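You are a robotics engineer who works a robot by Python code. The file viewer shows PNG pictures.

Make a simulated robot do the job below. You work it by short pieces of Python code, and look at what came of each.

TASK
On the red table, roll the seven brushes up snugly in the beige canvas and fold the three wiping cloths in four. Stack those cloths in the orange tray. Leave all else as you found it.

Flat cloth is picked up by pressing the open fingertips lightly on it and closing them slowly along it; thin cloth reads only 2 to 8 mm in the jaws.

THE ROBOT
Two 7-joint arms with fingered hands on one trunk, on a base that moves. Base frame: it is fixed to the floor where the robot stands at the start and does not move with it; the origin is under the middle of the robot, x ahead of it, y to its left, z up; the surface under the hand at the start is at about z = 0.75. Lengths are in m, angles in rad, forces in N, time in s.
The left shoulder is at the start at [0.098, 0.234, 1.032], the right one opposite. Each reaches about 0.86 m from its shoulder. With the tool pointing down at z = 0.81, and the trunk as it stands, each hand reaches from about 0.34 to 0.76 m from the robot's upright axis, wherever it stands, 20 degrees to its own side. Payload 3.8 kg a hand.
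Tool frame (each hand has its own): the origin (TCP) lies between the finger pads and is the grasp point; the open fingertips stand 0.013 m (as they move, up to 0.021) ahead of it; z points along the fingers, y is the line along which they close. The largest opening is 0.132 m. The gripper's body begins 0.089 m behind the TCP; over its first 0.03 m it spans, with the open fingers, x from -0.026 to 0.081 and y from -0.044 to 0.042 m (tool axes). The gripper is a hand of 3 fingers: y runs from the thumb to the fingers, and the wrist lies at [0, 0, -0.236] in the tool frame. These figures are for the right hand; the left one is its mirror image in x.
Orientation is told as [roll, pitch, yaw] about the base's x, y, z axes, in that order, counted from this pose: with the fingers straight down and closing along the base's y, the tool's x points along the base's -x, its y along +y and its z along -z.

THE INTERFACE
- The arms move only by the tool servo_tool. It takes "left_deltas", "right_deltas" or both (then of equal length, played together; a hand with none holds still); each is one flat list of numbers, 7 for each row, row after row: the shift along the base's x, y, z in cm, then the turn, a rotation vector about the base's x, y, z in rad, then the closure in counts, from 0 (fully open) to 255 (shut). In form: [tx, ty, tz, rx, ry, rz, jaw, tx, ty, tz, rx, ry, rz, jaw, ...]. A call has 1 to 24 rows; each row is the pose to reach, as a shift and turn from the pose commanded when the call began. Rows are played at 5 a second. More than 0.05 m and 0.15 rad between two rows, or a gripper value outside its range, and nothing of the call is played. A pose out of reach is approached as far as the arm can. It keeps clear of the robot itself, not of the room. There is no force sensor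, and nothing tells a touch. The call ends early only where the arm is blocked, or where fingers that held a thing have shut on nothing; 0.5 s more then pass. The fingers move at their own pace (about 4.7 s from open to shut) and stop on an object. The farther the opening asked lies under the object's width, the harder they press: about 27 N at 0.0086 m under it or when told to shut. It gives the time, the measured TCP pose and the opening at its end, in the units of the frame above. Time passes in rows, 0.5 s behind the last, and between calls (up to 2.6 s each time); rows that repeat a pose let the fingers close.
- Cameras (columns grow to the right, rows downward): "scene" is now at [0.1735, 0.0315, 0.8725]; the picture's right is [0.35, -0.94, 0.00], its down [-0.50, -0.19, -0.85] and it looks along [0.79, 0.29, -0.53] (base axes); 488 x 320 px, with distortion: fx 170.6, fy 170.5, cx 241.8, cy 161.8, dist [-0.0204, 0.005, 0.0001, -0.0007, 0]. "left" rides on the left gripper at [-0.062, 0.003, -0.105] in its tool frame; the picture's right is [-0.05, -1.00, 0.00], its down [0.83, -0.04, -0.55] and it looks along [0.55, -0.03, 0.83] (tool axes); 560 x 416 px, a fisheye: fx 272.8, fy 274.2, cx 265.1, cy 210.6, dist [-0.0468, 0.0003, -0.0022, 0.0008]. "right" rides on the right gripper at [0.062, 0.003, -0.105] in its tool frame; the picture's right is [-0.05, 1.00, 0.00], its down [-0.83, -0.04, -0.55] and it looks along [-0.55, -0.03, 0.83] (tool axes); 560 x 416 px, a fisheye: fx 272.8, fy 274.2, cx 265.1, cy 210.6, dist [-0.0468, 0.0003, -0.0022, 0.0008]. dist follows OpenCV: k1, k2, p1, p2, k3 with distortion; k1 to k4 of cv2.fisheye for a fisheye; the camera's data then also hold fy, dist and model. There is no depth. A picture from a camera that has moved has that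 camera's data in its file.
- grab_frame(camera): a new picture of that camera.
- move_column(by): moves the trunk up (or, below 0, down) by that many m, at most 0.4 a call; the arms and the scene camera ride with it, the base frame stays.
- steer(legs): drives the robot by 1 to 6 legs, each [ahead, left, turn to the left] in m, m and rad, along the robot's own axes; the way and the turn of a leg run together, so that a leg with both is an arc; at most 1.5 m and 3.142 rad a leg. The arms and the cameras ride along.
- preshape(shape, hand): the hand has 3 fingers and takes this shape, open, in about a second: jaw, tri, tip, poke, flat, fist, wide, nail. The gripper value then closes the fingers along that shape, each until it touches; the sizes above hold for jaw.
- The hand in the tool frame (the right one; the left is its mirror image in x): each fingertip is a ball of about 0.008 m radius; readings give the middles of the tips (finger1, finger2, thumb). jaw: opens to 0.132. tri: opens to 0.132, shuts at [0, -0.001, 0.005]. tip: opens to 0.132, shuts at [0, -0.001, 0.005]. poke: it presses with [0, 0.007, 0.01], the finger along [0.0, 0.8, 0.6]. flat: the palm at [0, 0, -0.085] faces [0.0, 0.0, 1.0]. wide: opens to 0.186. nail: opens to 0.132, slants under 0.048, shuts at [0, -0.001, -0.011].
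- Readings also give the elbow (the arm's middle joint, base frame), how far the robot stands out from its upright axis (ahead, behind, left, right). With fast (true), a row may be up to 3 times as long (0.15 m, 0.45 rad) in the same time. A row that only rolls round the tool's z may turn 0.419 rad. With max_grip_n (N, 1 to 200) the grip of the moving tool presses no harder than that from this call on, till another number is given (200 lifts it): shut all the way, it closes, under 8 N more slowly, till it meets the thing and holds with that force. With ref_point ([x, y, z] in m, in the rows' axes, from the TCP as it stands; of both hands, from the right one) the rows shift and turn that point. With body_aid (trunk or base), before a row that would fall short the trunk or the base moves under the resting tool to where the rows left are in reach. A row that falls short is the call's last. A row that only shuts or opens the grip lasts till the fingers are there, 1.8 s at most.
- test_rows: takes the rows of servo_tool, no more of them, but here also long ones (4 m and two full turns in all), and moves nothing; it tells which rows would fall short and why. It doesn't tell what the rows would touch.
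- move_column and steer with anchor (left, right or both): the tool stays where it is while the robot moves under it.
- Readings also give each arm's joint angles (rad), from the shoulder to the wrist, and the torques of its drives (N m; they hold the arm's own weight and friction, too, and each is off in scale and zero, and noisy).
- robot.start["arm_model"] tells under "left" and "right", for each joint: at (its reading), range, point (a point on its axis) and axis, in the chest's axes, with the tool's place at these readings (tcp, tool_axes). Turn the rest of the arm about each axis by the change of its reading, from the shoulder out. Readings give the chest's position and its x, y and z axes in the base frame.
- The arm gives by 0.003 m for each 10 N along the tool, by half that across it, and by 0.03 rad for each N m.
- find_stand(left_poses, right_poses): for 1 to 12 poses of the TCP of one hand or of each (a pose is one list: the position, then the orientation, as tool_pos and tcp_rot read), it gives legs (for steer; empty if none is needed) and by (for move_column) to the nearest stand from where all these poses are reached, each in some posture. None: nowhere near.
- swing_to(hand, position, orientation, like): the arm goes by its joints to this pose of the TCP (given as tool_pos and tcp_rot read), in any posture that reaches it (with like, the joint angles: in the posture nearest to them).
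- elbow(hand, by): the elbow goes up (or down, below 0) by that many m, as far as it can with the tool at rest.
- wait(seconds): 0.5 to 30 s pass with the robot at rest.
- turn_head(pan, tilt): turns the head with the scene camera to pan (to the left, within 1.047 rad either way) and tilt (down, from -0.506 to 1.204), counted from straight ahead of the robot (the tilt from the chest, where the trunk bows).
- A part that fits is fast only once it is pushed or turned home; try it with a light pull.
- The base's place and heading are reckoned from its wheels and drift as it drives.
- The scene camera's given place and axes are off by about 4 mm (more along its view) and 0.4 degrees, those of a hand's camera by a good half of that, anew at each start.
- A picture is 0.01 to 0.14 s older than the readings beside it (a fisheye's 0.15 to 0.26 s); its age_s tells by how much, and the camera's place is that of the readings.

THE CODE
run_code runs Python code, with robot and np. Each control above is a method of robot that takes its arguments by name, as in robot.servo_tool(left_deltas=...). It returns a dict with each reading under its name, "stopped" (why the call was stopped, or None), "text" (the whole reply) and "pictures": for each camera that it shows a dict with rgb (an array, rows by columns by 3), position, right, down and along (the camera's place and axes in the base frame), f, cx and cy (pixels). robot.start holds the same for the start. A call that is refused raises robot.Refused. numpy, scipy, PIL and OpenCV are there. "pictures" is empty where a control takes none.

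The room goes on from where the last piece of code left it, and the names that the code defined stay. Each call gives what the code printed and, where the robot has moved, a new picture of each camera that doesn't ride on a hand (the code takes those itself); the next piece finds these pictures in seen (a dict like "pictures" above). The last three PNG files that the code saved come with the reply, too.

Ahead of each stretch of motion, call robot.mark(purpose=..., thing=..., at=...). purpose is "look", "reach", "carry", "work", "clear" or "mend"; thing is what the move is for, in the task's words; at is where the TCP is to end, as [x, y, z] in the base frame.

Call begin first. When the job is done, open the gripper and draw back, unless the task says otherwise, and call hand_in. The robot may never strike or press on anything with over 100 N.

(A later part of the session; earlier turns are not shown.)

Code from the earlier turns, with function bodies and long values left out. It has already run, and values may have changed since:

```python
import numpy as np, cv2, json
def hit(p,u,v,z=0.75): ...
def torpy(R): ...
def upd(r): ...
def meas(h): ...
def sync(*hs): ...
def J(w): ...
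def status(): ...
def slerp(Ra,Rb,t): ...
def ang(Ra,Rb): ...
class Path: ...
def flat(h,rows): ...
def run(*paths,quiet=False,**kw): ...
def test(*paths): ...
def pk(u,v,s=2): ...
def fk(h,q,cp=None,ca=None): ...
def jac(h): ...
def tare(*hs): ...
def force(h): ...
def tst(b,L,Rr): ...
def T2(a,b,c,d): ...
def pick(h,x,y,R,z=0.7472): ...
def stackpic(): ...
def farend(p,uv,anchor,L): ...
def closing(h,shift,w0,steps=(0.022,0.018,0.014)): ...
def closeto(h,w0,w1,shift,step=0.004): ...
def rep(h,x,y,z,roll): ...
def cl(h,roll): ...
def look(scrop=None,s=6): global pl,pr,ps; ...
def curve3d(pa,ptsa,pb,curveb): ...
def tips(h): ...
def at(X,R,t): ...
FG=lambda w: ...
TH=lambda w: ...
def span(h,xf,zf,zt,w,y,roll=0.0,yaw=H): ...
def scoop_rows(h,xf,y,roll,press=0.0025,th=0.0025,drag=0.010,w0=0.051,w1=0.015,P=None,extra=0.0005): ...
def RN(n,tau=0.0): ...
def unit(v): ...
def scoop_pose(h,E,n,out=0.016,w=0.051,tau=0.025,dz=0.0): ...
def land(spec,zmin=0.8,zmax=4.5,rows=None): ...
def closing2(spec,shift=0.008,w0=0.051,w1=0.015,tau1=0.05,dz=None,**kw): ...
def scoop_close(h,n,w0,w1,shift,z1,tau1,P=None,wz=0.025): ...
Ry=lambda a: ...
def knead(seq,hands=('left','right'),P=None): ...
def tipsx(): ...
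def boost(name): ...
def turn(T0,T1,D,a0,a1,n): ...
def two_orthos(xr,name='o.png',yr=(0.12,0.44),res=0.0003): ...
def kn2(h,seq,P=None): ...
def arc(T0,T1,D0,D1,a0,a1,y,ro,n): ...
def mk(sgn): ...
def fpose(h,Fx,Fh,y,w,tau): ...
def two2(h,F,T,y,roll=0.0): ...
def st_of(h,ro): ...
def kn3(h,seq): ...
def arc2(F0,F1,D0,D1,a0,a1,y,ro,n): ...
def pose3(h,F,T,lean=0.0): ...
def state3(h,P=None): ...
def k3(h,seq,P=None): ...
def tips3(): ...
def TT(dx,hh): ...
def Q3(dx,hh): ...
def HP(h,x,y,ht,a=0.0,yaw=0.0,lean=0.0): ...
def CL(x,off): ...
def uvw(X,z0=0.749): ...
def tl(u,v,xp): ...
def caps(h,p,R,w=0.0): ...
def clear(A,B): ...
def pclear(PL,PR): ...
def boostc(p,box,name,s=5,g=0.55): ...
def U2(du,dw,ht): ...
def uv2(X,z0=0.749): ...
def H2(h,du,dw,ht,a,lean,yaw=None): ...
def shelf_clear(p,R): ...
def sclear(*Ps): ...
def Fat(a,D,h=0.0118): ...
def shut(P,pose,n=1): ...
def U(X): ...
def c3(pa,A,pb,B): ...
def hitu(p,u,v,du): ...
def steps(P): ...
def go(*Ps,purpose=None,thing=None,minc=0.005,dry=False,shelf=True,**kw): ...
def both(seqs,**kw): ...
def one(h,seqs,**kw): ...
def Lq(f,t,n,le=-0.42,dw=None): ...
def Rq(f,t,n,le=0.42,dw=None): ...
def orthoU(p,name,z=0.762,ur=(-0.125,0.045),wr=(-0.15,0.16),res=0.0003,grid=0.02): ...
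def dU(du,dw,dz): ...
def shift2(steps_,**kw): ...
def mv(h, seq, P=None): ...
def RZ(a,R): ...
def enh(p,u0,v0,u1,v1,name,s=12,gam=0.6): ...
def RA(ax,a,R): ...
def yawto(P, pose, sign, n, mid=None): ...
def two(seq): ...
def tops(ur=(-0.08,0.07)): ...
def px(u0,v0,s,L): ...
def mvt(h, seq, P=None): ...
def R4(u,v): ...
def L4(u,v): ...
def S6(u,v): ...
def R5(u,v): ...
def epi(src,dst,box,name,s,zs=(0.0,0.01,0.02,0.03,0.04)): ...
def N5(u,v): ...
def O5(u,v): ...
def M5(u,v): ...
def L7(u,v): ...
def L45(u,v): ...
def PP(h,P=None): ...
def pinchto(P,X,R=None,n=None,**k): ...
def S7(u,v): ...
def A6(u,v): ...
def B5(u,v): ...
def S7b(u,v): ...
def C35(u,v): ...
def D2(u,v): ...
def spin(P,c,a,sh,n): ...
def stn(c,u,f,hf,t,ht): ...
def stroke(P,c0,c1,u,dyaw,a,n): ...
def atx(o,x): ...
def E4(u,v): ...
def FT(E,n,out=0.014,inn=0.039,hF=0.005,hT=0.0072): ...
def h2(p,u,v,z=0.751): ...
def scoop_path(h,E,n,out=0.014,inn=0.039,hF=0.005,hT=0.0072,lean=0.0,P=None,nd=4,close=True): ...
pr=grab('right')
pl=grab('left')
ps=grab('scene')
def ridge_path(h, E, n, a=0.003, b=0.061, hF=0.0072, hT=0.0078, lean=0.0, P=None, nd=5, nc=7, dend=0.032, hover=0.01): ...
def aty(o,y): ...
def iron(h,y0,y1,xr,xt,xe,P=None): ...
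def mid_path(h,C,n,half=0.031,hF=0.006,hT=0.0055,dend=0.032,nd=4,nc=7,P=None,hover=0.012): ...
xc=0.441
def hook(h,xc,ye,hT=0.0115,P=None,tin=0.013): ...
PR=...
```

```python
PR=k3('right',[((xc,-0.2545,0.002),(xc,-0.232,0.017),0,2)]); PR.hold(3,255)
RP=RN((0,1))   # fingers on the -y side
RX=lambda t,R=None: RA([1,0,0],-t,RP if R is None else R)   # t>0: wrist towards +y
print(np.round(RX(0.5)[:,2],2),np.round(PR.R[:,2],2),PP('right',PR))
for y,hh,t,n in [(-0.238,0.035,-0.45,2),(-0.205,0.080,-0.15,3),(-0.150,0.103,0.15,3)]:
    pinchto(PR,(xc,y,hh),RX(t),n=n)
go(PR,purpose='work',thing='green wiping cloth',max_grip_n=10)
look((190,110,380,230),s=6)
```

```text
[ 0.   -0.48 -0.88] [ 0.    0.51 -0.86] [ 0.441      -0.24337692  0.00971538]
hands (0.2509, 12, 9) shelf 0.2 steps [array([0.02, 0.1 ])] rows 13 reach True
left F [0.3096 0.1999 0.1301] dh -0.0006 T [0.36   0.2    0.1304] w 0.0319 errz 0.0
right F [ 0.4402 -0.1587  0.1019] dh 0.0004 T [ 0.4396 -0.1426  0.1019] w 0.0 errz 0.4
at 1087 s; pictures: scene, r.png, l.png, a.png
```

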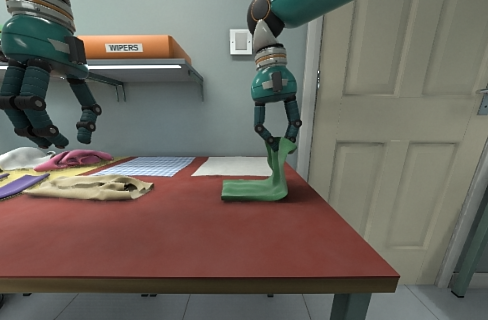

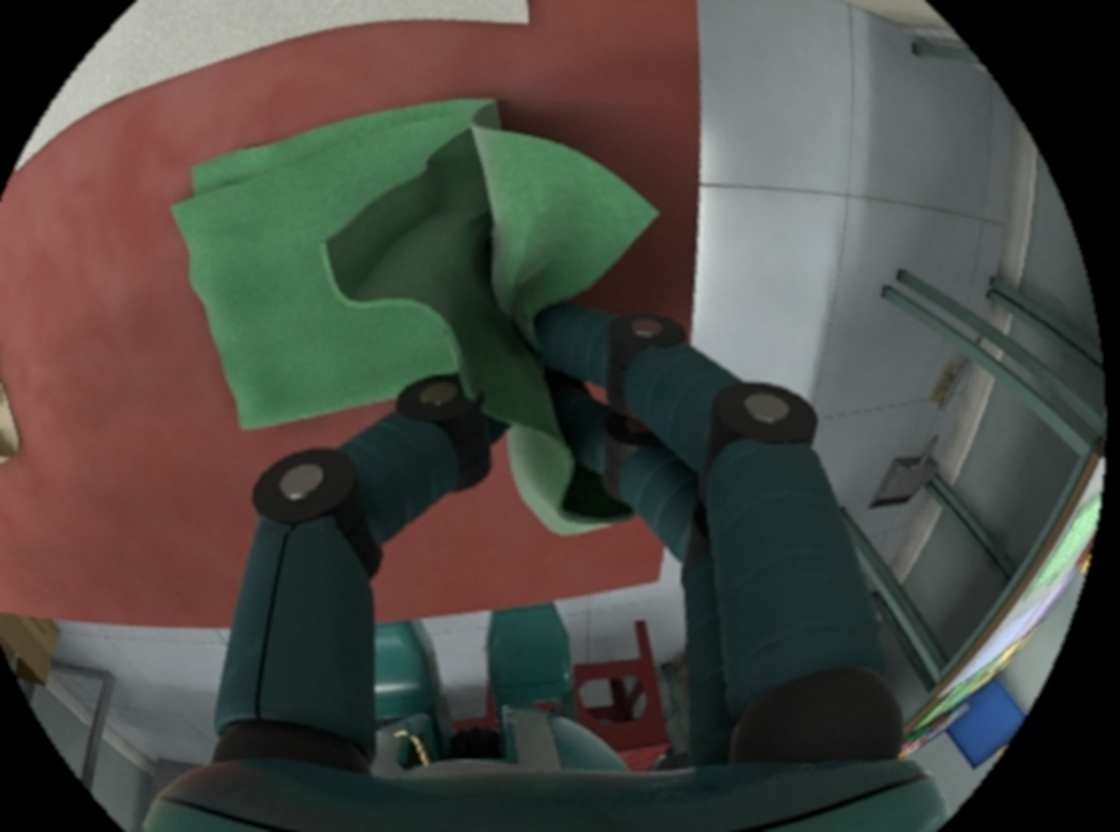

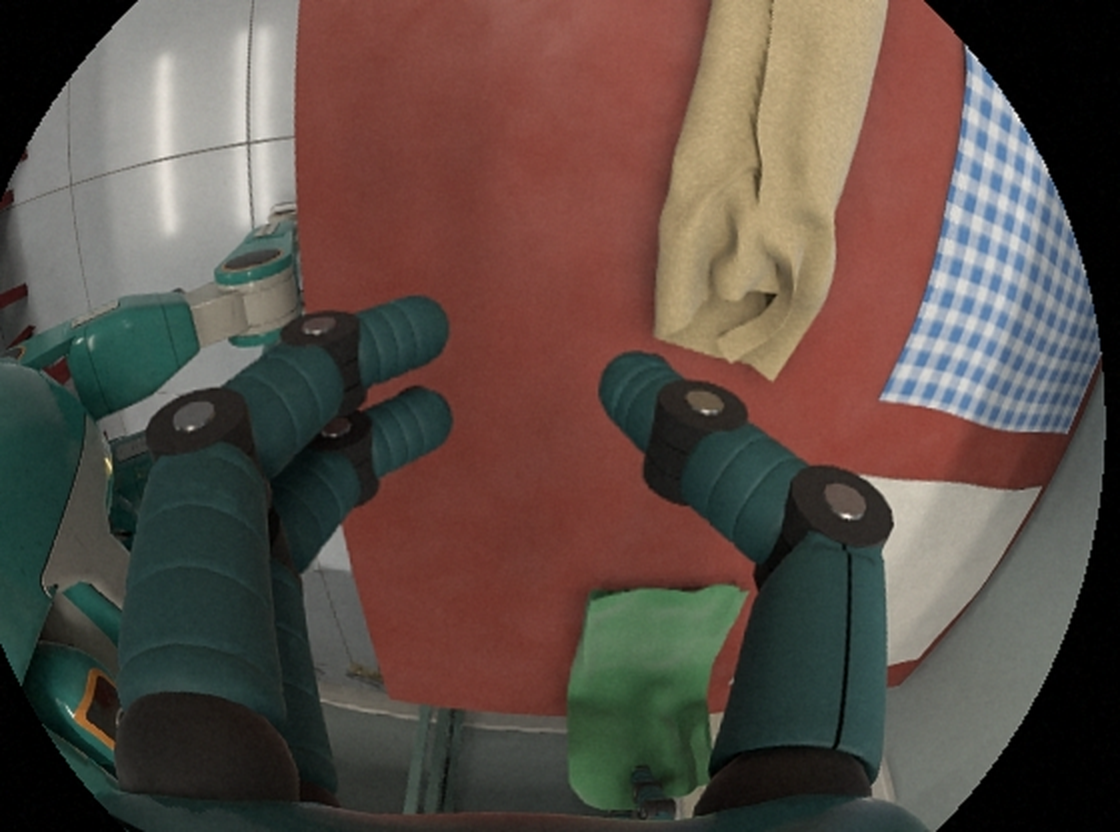

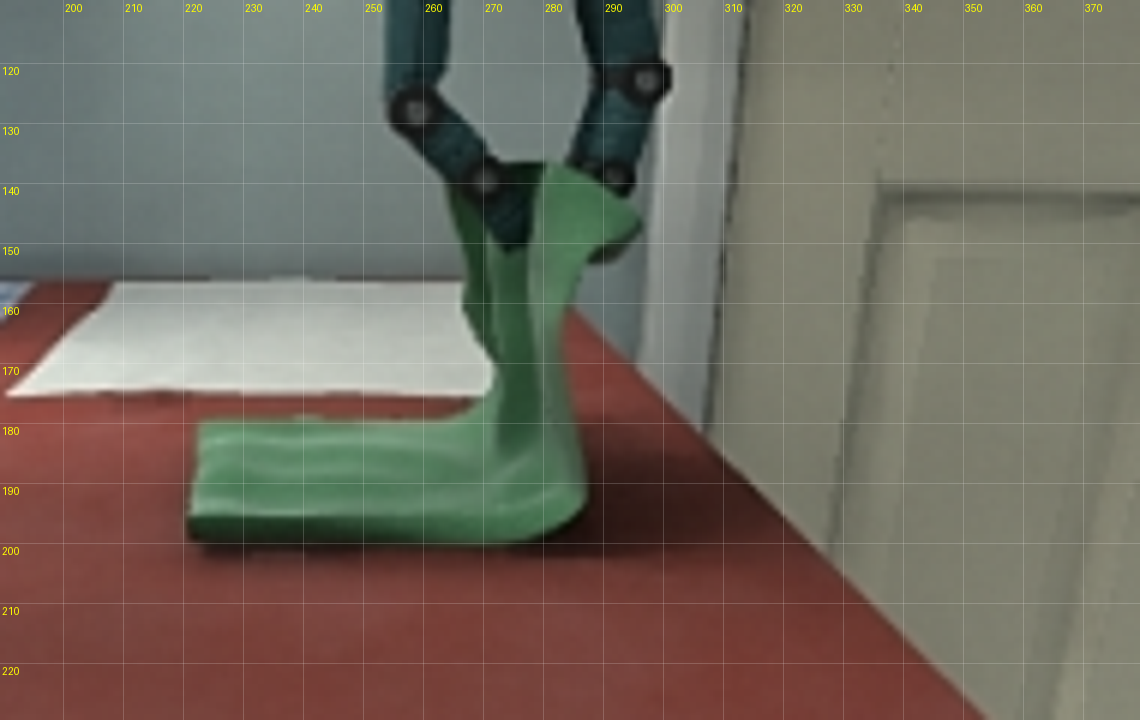

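```python
print('resting end',h2(pr,243,430,0.755),h2(pr,205,300,0.755),h2(pr,172,207,0.753),h2(pr,193,167,0.751))
PR=Path('right')
for y,hh,t,n in [(-0.100,0.095,0.45,3),(-0.055,0.068,0.65,3),(-0.040,0.048,0.7,2)]:
    pinchto(PR,(xc,y,hh),RX(t),n=n)
go(PR,purpose='work',thing='green wiping cloth',max_grip_n=10)
look((180,130,310,220),s=8)
```

```text
resting end [ 0.3792 -0.0263  0.755 ] [ 0.4453 -0.0283  0.755 ] [ 0.4888 -0.0216  0.753 ] [ 0.5026 -0.0343  0.751 ]
hands (0.0564, 9, 10) shelf 0.1023 steps [array([0.018, 0.1  ])] rows 8 reach True
left F [0.3096 0.1999 0.1301] dh -0.0007 T [0.36   0.2    0.1305] w 0.0319 errz 0.1
right F [ 0.4408 -0.0489  0.0516] dh 0.0011 T [ 0.4407 -0.0356  0.043 ] w 0.0 errz -0.4
at 1090 s; pictures: scene, r.png, l.png, a.png
```

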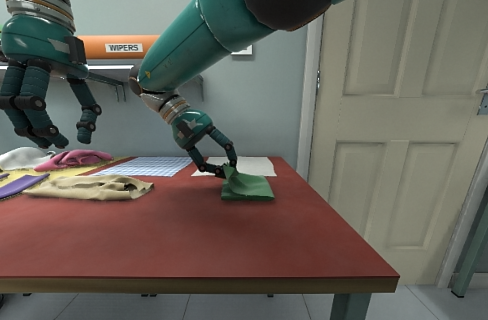

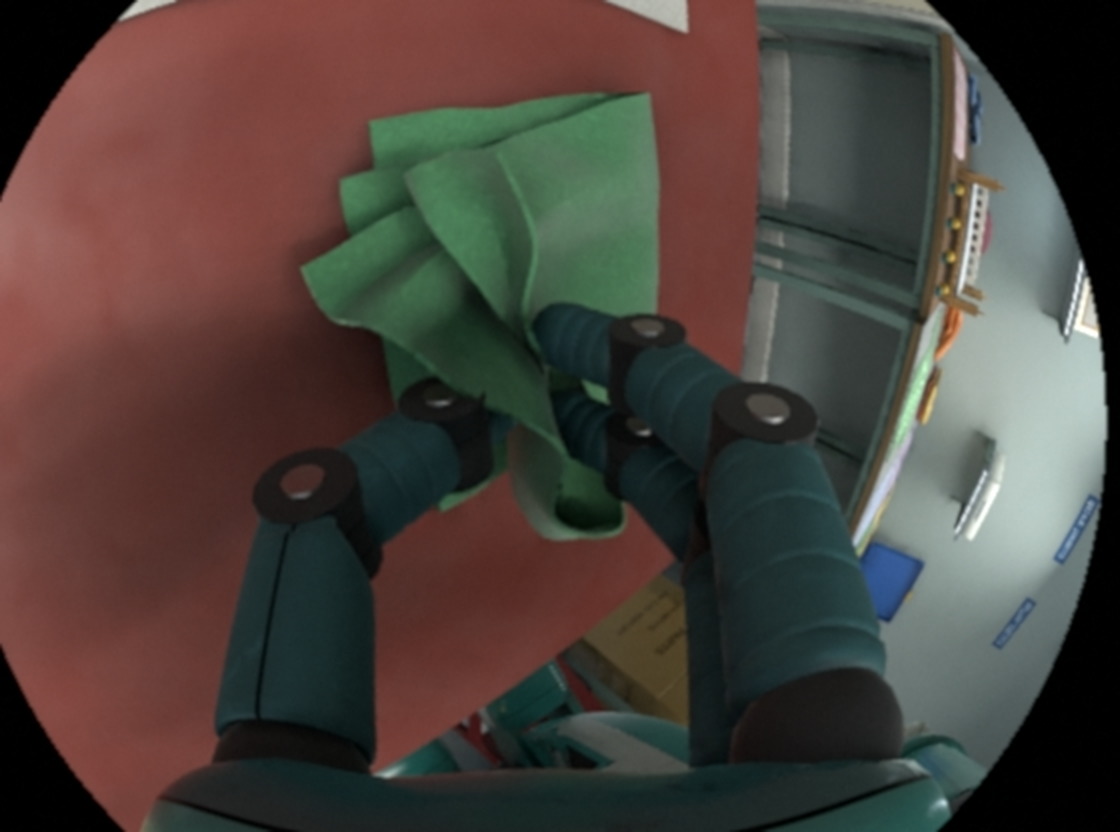

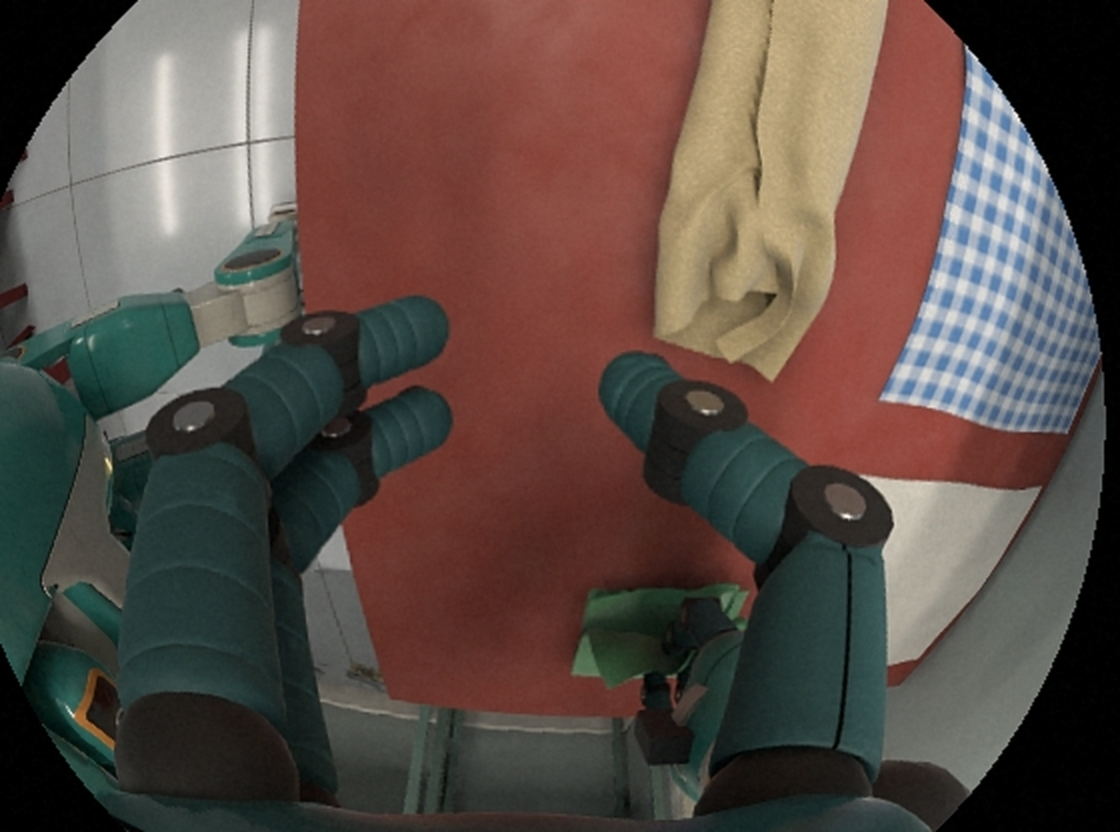

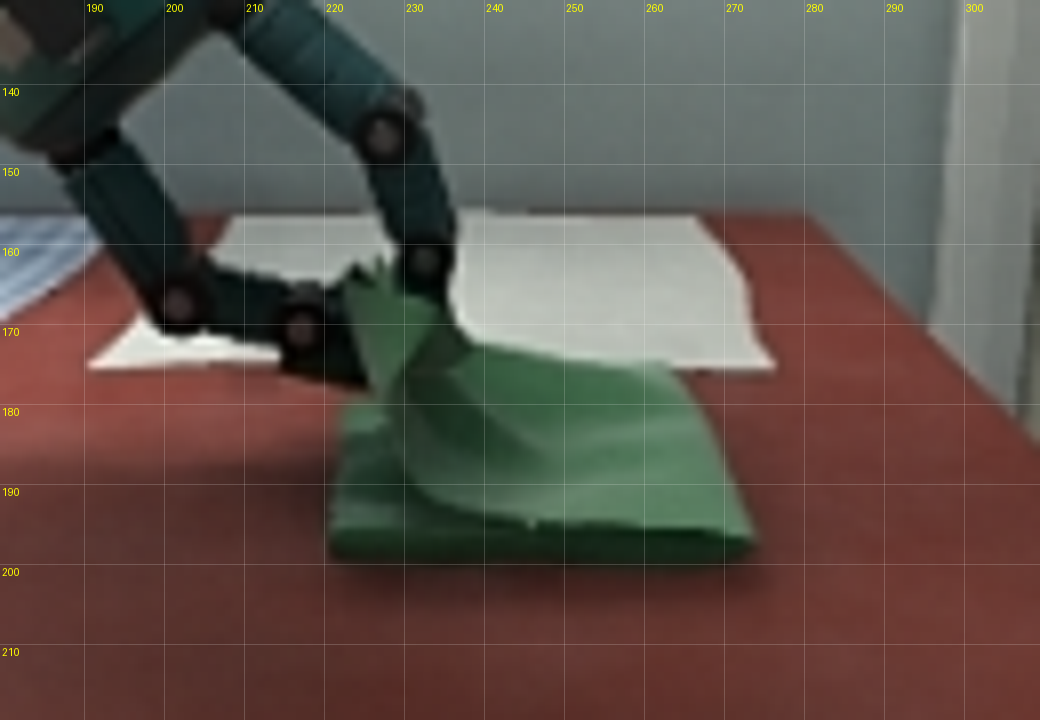

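```python
print('fold',h2(pr,650,95,0.757),hit(ps,273,197.5,0.756).round(4),'rest',h2(pr,370,123,0.751),h2(pr,341,180,0.753),h2(pr,440,510,0.755))
PR=Path('right'); pinchto(PR,(xc+0.002,-0.051,0.026),RX(0.7),n=4)
k3('right',[((xc+0.002,-0.070,0.048),(xc+0.002,-0.044,0.0215),0,5),((xc+0.002,-0.040,0.055),(xc+0.002,-0.008,0.023),0,4),((xc,-0.035,0.085),(xc,0.008,0.06),0,3)],PR)
go(PR,purpose='work',thing='green wiping cloth',max_grip_n=10)
look((180,130,310,220),s=8)
```

```text
fold [ 0.5069 -0.1396  0.757 ] [ 0.3884 -0.1293  0.756 ] rest [ 0.5031 -0.033   0.751 ] [ 0.4895 -0.0223  0.753 ] [ 0.3759 -0.0332  0.755 ]
hands (0.0352, 8, 10) shelf 0.1013 steps [array([0.012, 0.092])] rows 16 reach False
right hand would fall short: row 10, 11, 12, 13, 14 (row 10: the arm is stretched; short by 0.008 m and 0.017 rad; another posture of the arm reaches the last pose; with body_aid the robot looks for a place from which the rows are in reach)
right fingertips at the last pose, as now bent (base frame): [[0.453, -0.023, 0.826], [0.429, -0.022, 0.825], [0.441, -0.008, 0.819]]
NOT RUN
at 1090 s; pictures: scene, r.png, l.png, a.png
```

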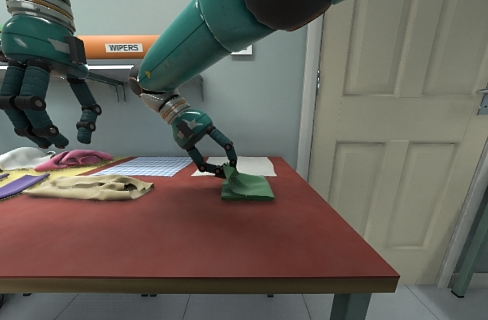

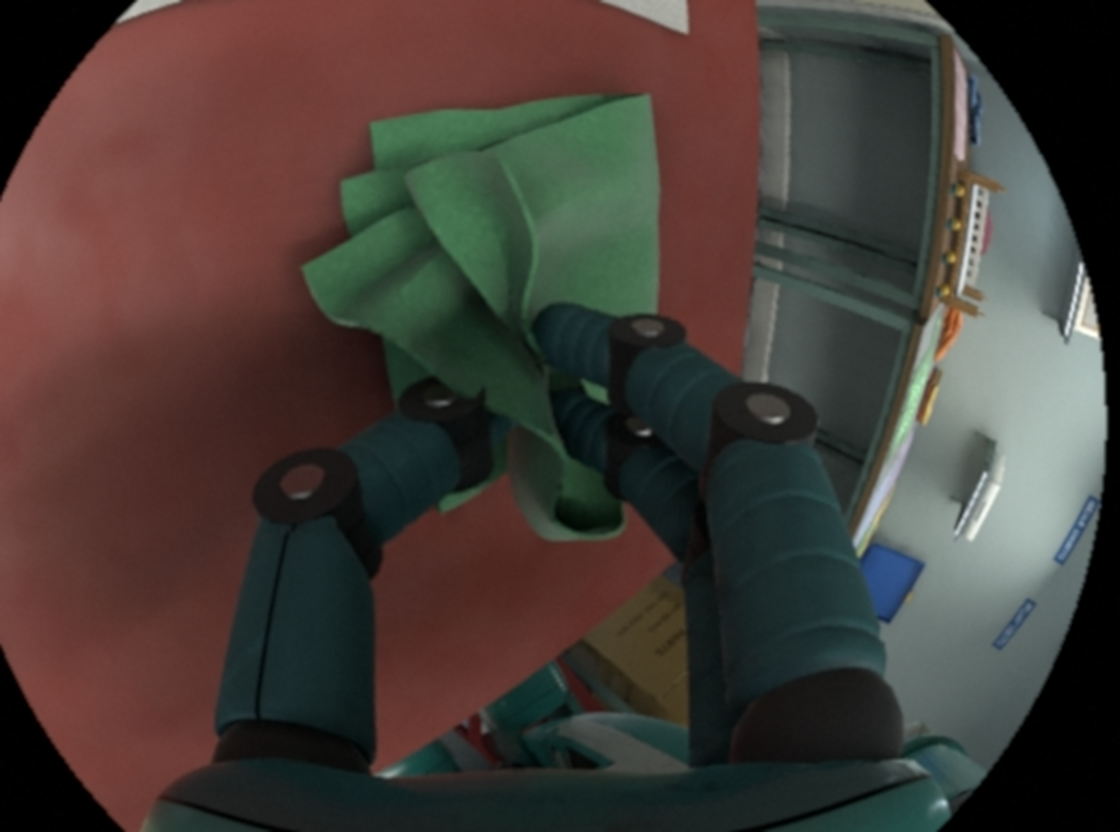

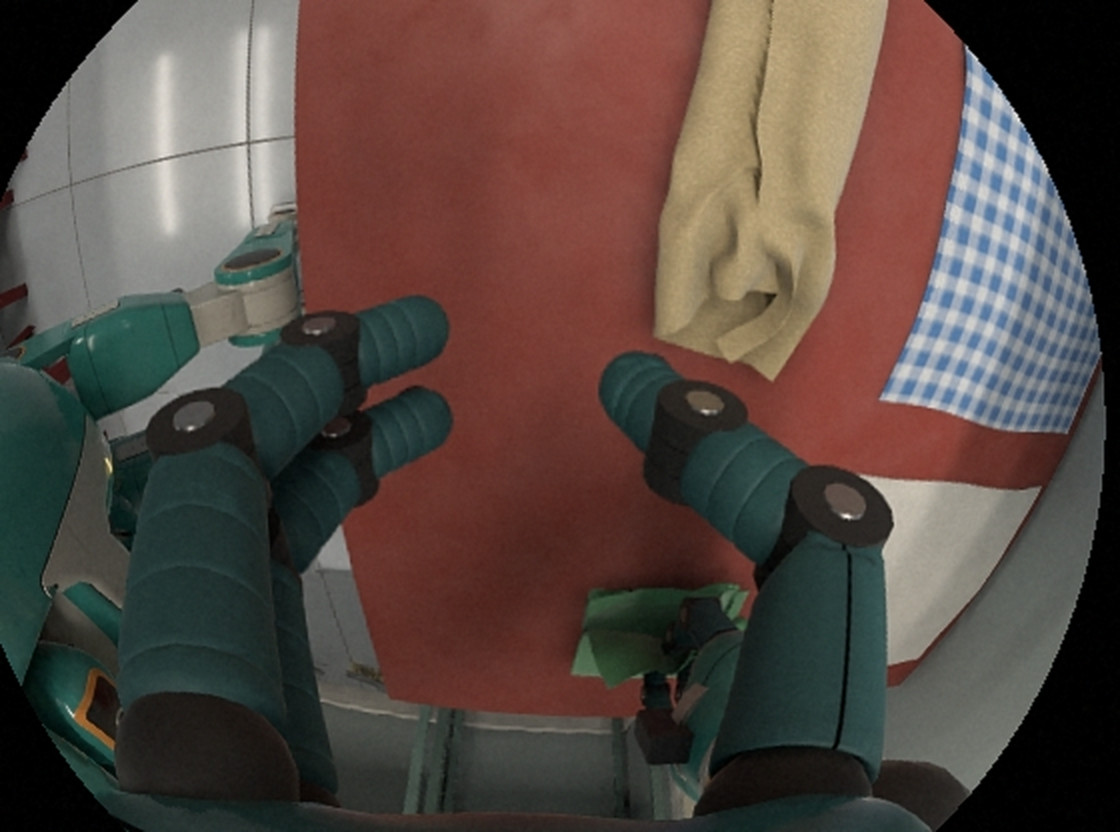

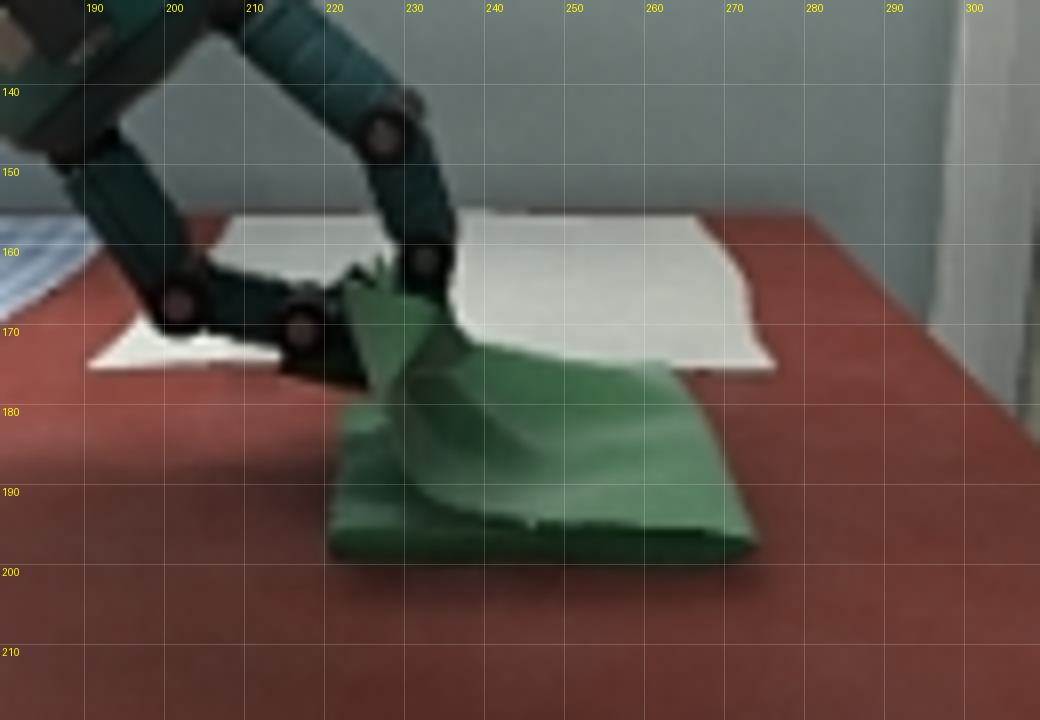

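```python
PR=Path('right'); pinchto(PR,(xc+0.002,-0.052,0.026),RX(0.68),n=4)
k3('right',[((xc+0.002,-0.076,0.042),(xc+0.002,-0.045,0.0215),0,5),((xc+0.002,-0.050,0.041),(xc+0.002,-0.009,0.023),0,4),((xc,-0.045,0.08),(xc,0.003,0.07),0,4)],PR)
go(PR,purpose='work',thing='green wiping cloth',max_grip_n=10)
look((180,130,310,220),s=8)
```

```text
hands (0.0601, 9, 10) shelf 0.1022 steps [array([0.011, 0.056])] rows 17 reach True
left F [0.3096 0.2002 0.1303] dh -0.0007 T [0.36   0.2003 0.1307] w 0.0319 errz 0.3
right F [ 0.4416 -0.0445  0.0802] dh -0.0002 T [0.4416 0.0035 0.0702] w 0.0311 errz -0.0
at 1094 s; pictures: scene, r.png, l.png, a.png
```

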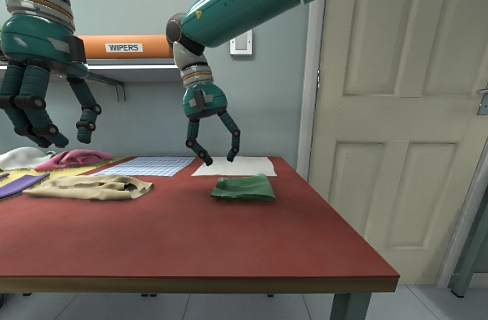

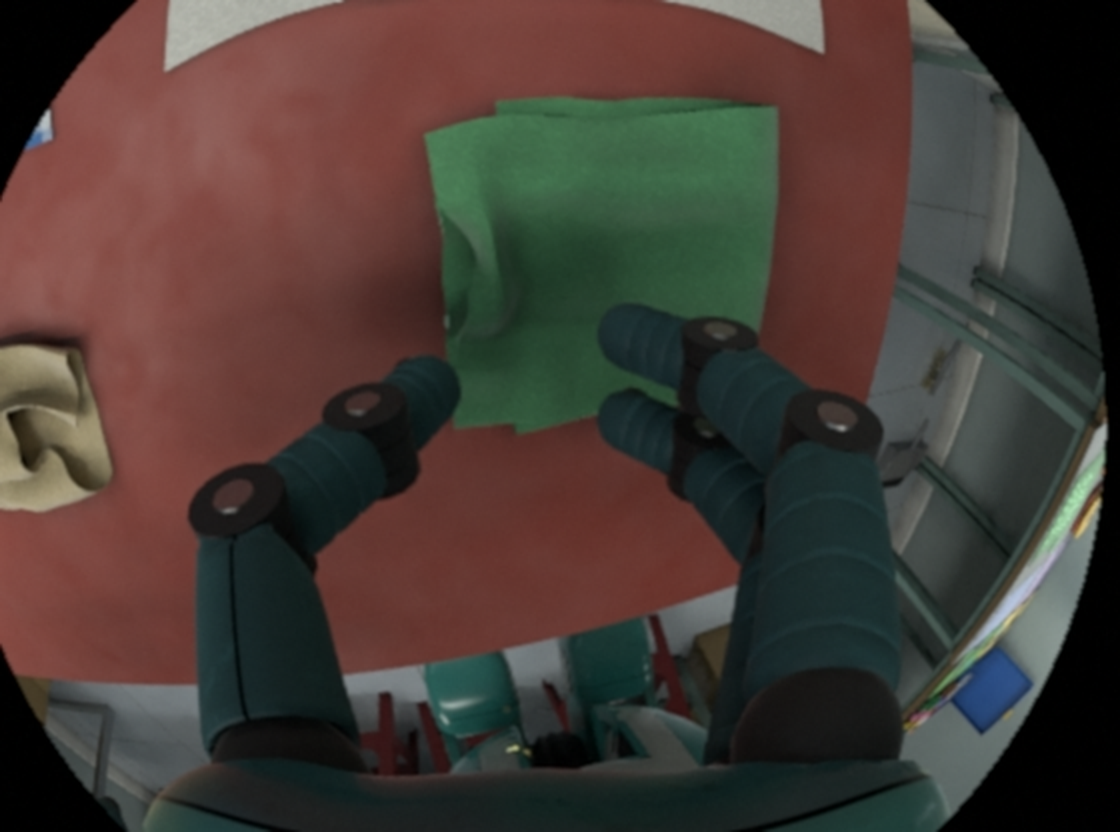

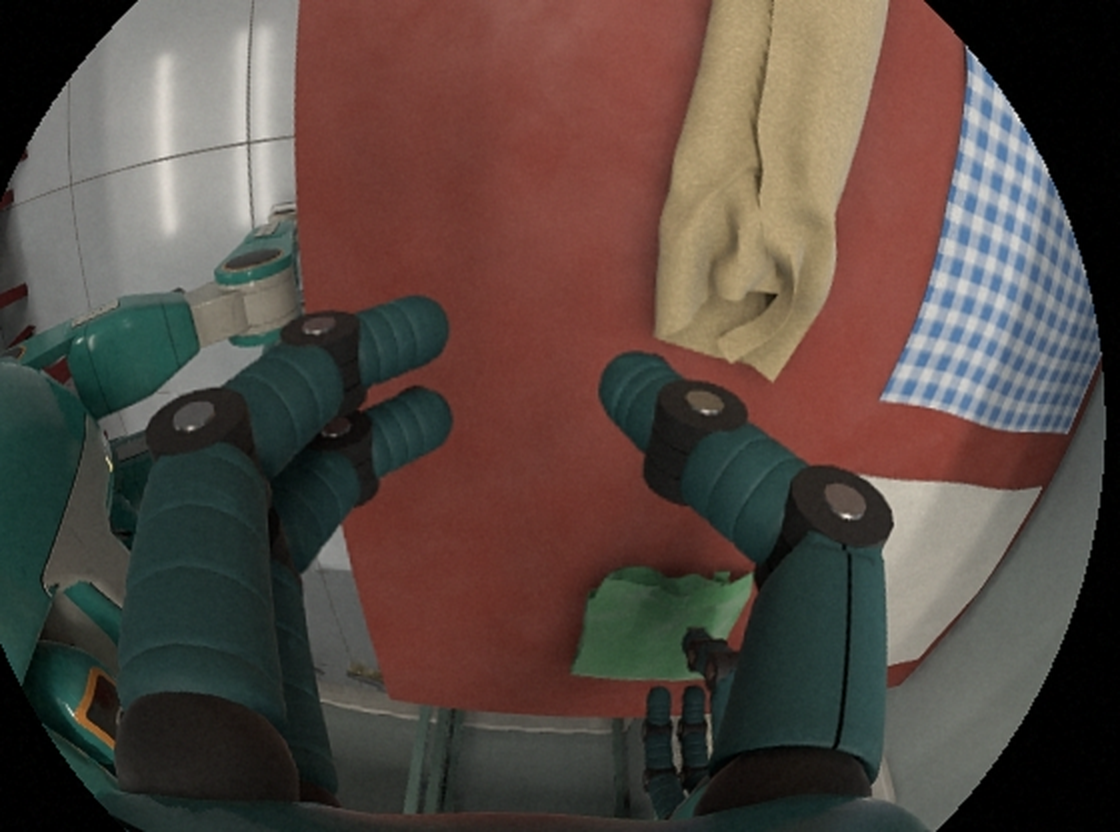

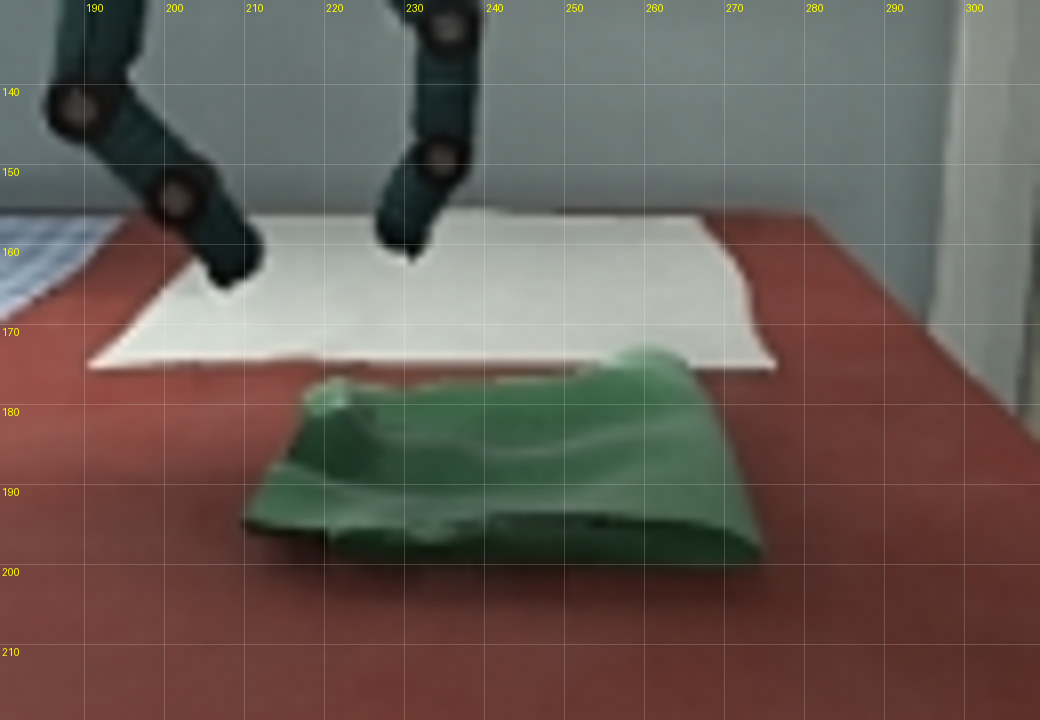

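```python
print('top far',h2(pr,425,135,0.758),'top near',h2(pr,455,428,0.758),'bottom far',h2(pr,496,102,0.751),'bottom near',h2(pr,519,433,0.753),'fold',h2(pr,778,108,0.758),h2(pr,765,320,0.758),hit(ps,274.5,199,0.754).round(4))
enh(pr,200,40,400,230,'e1.png',s=5,gam=0.7); enh(pl,275,270,390,350,'e2.png',s=9,gam=0.7)
```

```text
top far [ 0.4961 -0.0079  0.758 ] top near [ 0.3871 -0.0062  0.758 ] bottom far [ 0.5049 -0.0322  0.751 ] bottom near [ 0.376 -0.032  0.753] fold [ 0.5073 -0.1406  0.758 ] [ 0.4149 -0.1424  0.758 ] [ 0.3849 -0.1316  0.754 ]
at 1094 s; pictures: e1.png, e2.png
```

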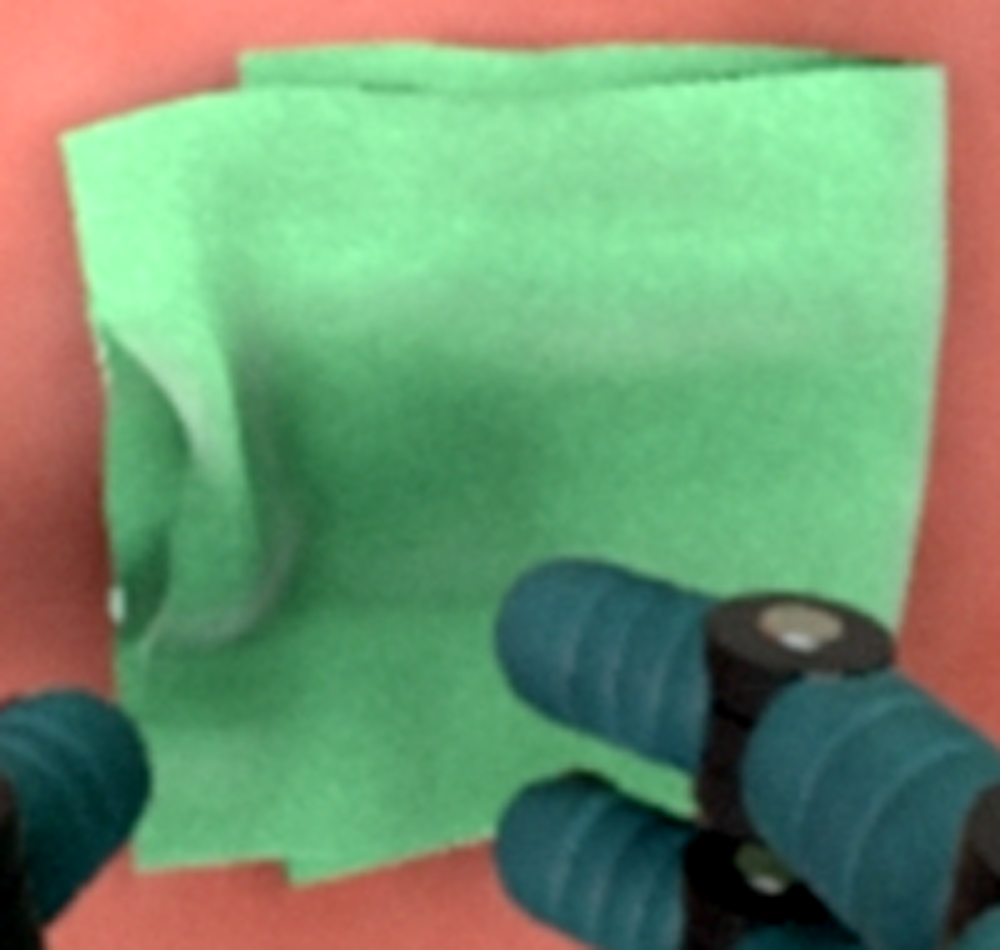

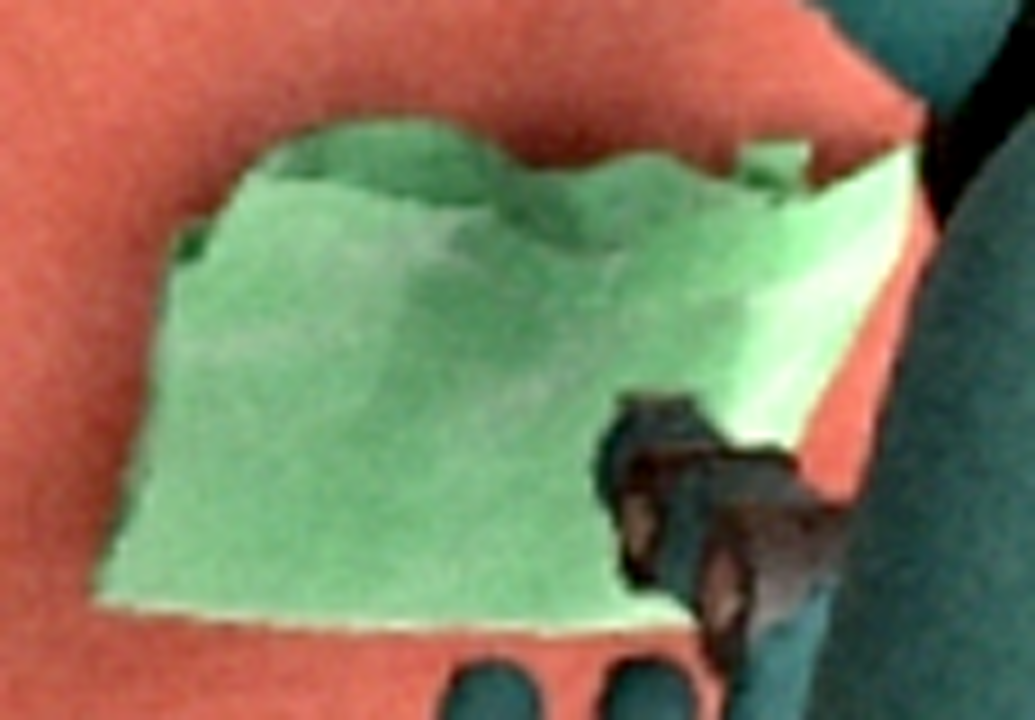

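```python
PR=k3('right',[((0.441,-0.105,0.035),(0.441,-0.045,0.035),0,5),((0.441,-0.105,0.0098),(0.441,-0.045,0.0098),0,4),((0.436,-0.135,0.0098),(0.436,-0.075,0.0098),0,4)])
go(PR,purpose='carry',thing='green wiping cloth')
look((200,150,330,230),s=8)
```

```text
hands (0.1355, 12, 10) shelf 0.1153 steps [array([0.014, 0.049])] rows 13 reach True
left F [0.3095 0.2001 0.1299] dh -0.0007 T [0.3599 0.2002 0.1303] w 0.0319 errz -0.1
right F [ 0.4355 -0.1339  0.0105] dh -0.0011 T [ 0.4361 -0.0742  0.0101] w 0.0443 errz 0.5
at 1097 s; pictures: scene, r.png, l.png, a.png
```

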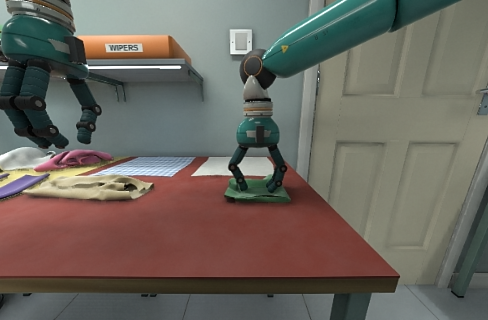

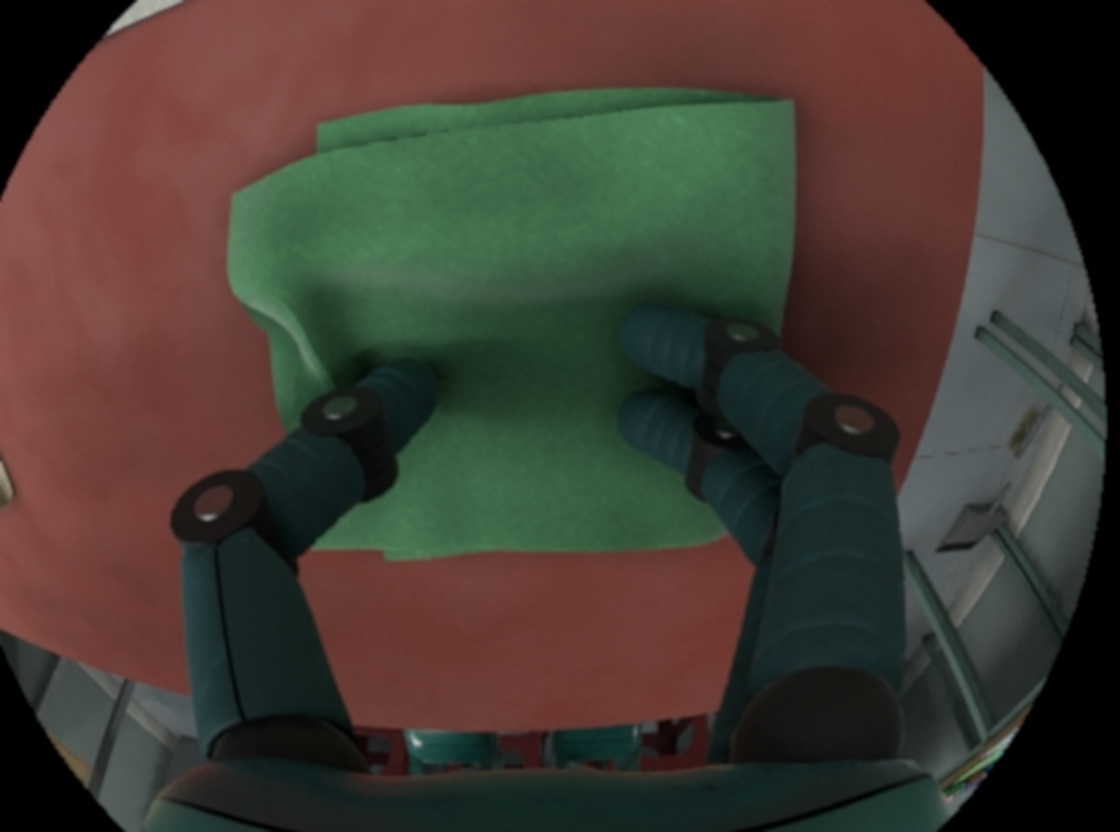

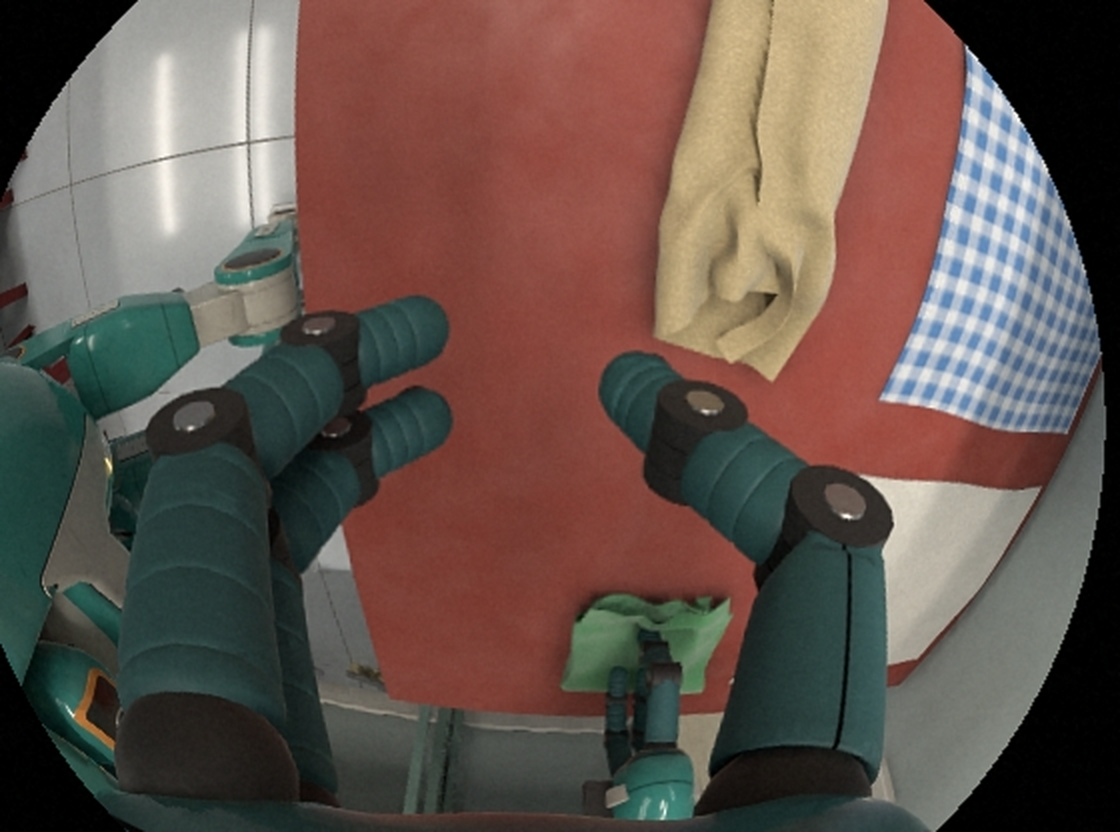

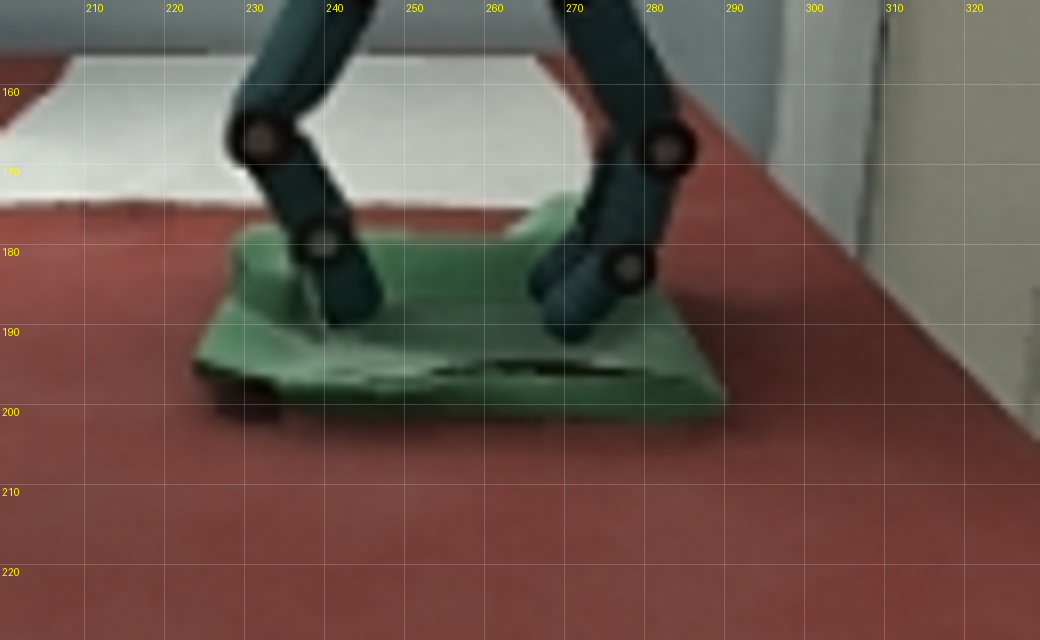

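```python
import inspect
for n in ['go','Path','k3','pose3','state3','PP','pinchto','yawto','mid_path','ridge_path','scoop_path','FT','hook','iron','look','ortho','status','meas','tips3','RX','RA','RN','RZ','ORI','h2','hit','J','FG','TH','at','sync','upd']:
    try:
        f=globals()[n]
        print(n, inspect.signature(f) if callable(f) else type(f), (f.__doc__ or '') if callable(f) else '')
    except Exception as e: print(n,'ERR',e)
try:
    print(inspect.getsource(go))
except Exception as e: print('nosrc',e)
status()
look()
```

```text
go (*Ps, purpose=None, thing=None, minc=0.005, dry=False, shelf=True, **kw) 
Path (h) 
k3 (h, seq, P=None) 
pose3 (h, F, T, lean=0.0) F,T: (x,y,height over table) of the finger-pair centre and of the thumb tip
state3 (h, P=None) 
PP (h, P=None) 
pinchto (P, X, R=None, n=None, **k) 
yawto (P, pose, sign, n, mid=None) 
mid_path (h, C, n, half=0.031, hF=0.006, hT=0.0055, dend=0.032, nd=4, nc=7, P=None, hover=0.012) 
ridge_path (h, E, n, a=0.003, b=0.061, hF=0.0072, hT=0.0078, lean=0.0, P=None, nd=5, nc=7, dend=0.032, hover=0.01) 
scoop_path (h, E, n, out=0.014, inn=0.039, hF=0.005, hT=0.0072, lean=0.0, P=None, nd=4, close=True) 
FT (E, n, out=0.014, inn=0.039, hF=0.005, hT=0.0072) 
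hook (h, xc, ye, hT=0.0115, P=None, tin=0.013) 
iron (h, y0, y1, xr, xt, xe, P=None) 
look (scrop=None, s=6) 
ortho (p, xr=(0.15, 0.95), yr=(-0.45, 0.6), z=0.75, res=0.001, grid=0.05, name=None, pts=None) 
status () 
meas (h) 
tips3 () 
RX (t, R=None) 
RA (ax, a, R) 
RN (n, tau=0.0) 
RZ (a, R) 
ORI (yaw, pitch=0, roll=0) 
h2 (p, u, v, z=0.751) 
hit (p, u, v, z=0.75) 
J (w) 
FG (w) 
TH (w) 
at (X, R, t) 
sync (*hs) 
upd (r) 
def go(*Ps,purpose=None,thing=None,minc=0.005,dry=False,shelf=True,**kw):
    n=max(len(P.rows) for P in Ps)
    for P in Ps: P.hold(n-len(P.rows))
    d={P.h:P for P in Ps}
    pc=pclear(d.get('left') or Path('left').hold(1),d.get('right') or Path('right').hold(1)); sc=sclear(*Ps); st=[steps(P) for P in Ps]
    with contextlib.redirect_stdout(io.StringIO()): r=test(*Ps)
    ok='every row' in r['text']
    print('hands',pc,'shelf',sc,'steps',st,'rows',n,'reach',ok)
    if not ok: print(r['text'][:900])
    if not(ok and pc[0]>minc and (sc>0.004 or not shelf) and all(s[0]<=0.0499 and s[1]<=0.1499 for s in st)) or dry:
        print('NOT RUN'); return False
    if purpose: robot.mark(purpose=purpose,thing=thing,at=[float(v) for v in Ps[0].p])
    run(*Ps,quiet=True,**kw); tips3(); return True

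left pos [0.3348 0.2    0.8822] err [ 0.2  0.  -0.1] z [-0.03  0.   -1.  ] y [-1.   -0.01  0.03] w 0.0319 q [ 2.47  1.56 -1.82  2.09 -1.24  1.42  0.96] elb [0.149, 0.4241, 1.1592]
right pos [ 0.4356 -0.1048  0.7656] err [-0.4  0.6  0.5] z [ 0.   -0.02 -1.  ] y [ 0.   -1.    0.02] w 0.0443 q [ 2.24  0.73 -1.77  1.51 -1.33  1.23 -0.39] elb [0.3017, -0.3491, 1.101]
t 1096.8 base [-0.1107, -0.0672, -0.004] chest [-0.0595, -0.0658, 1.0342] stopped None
at 1097 s; pictures: r.png, l.png
```

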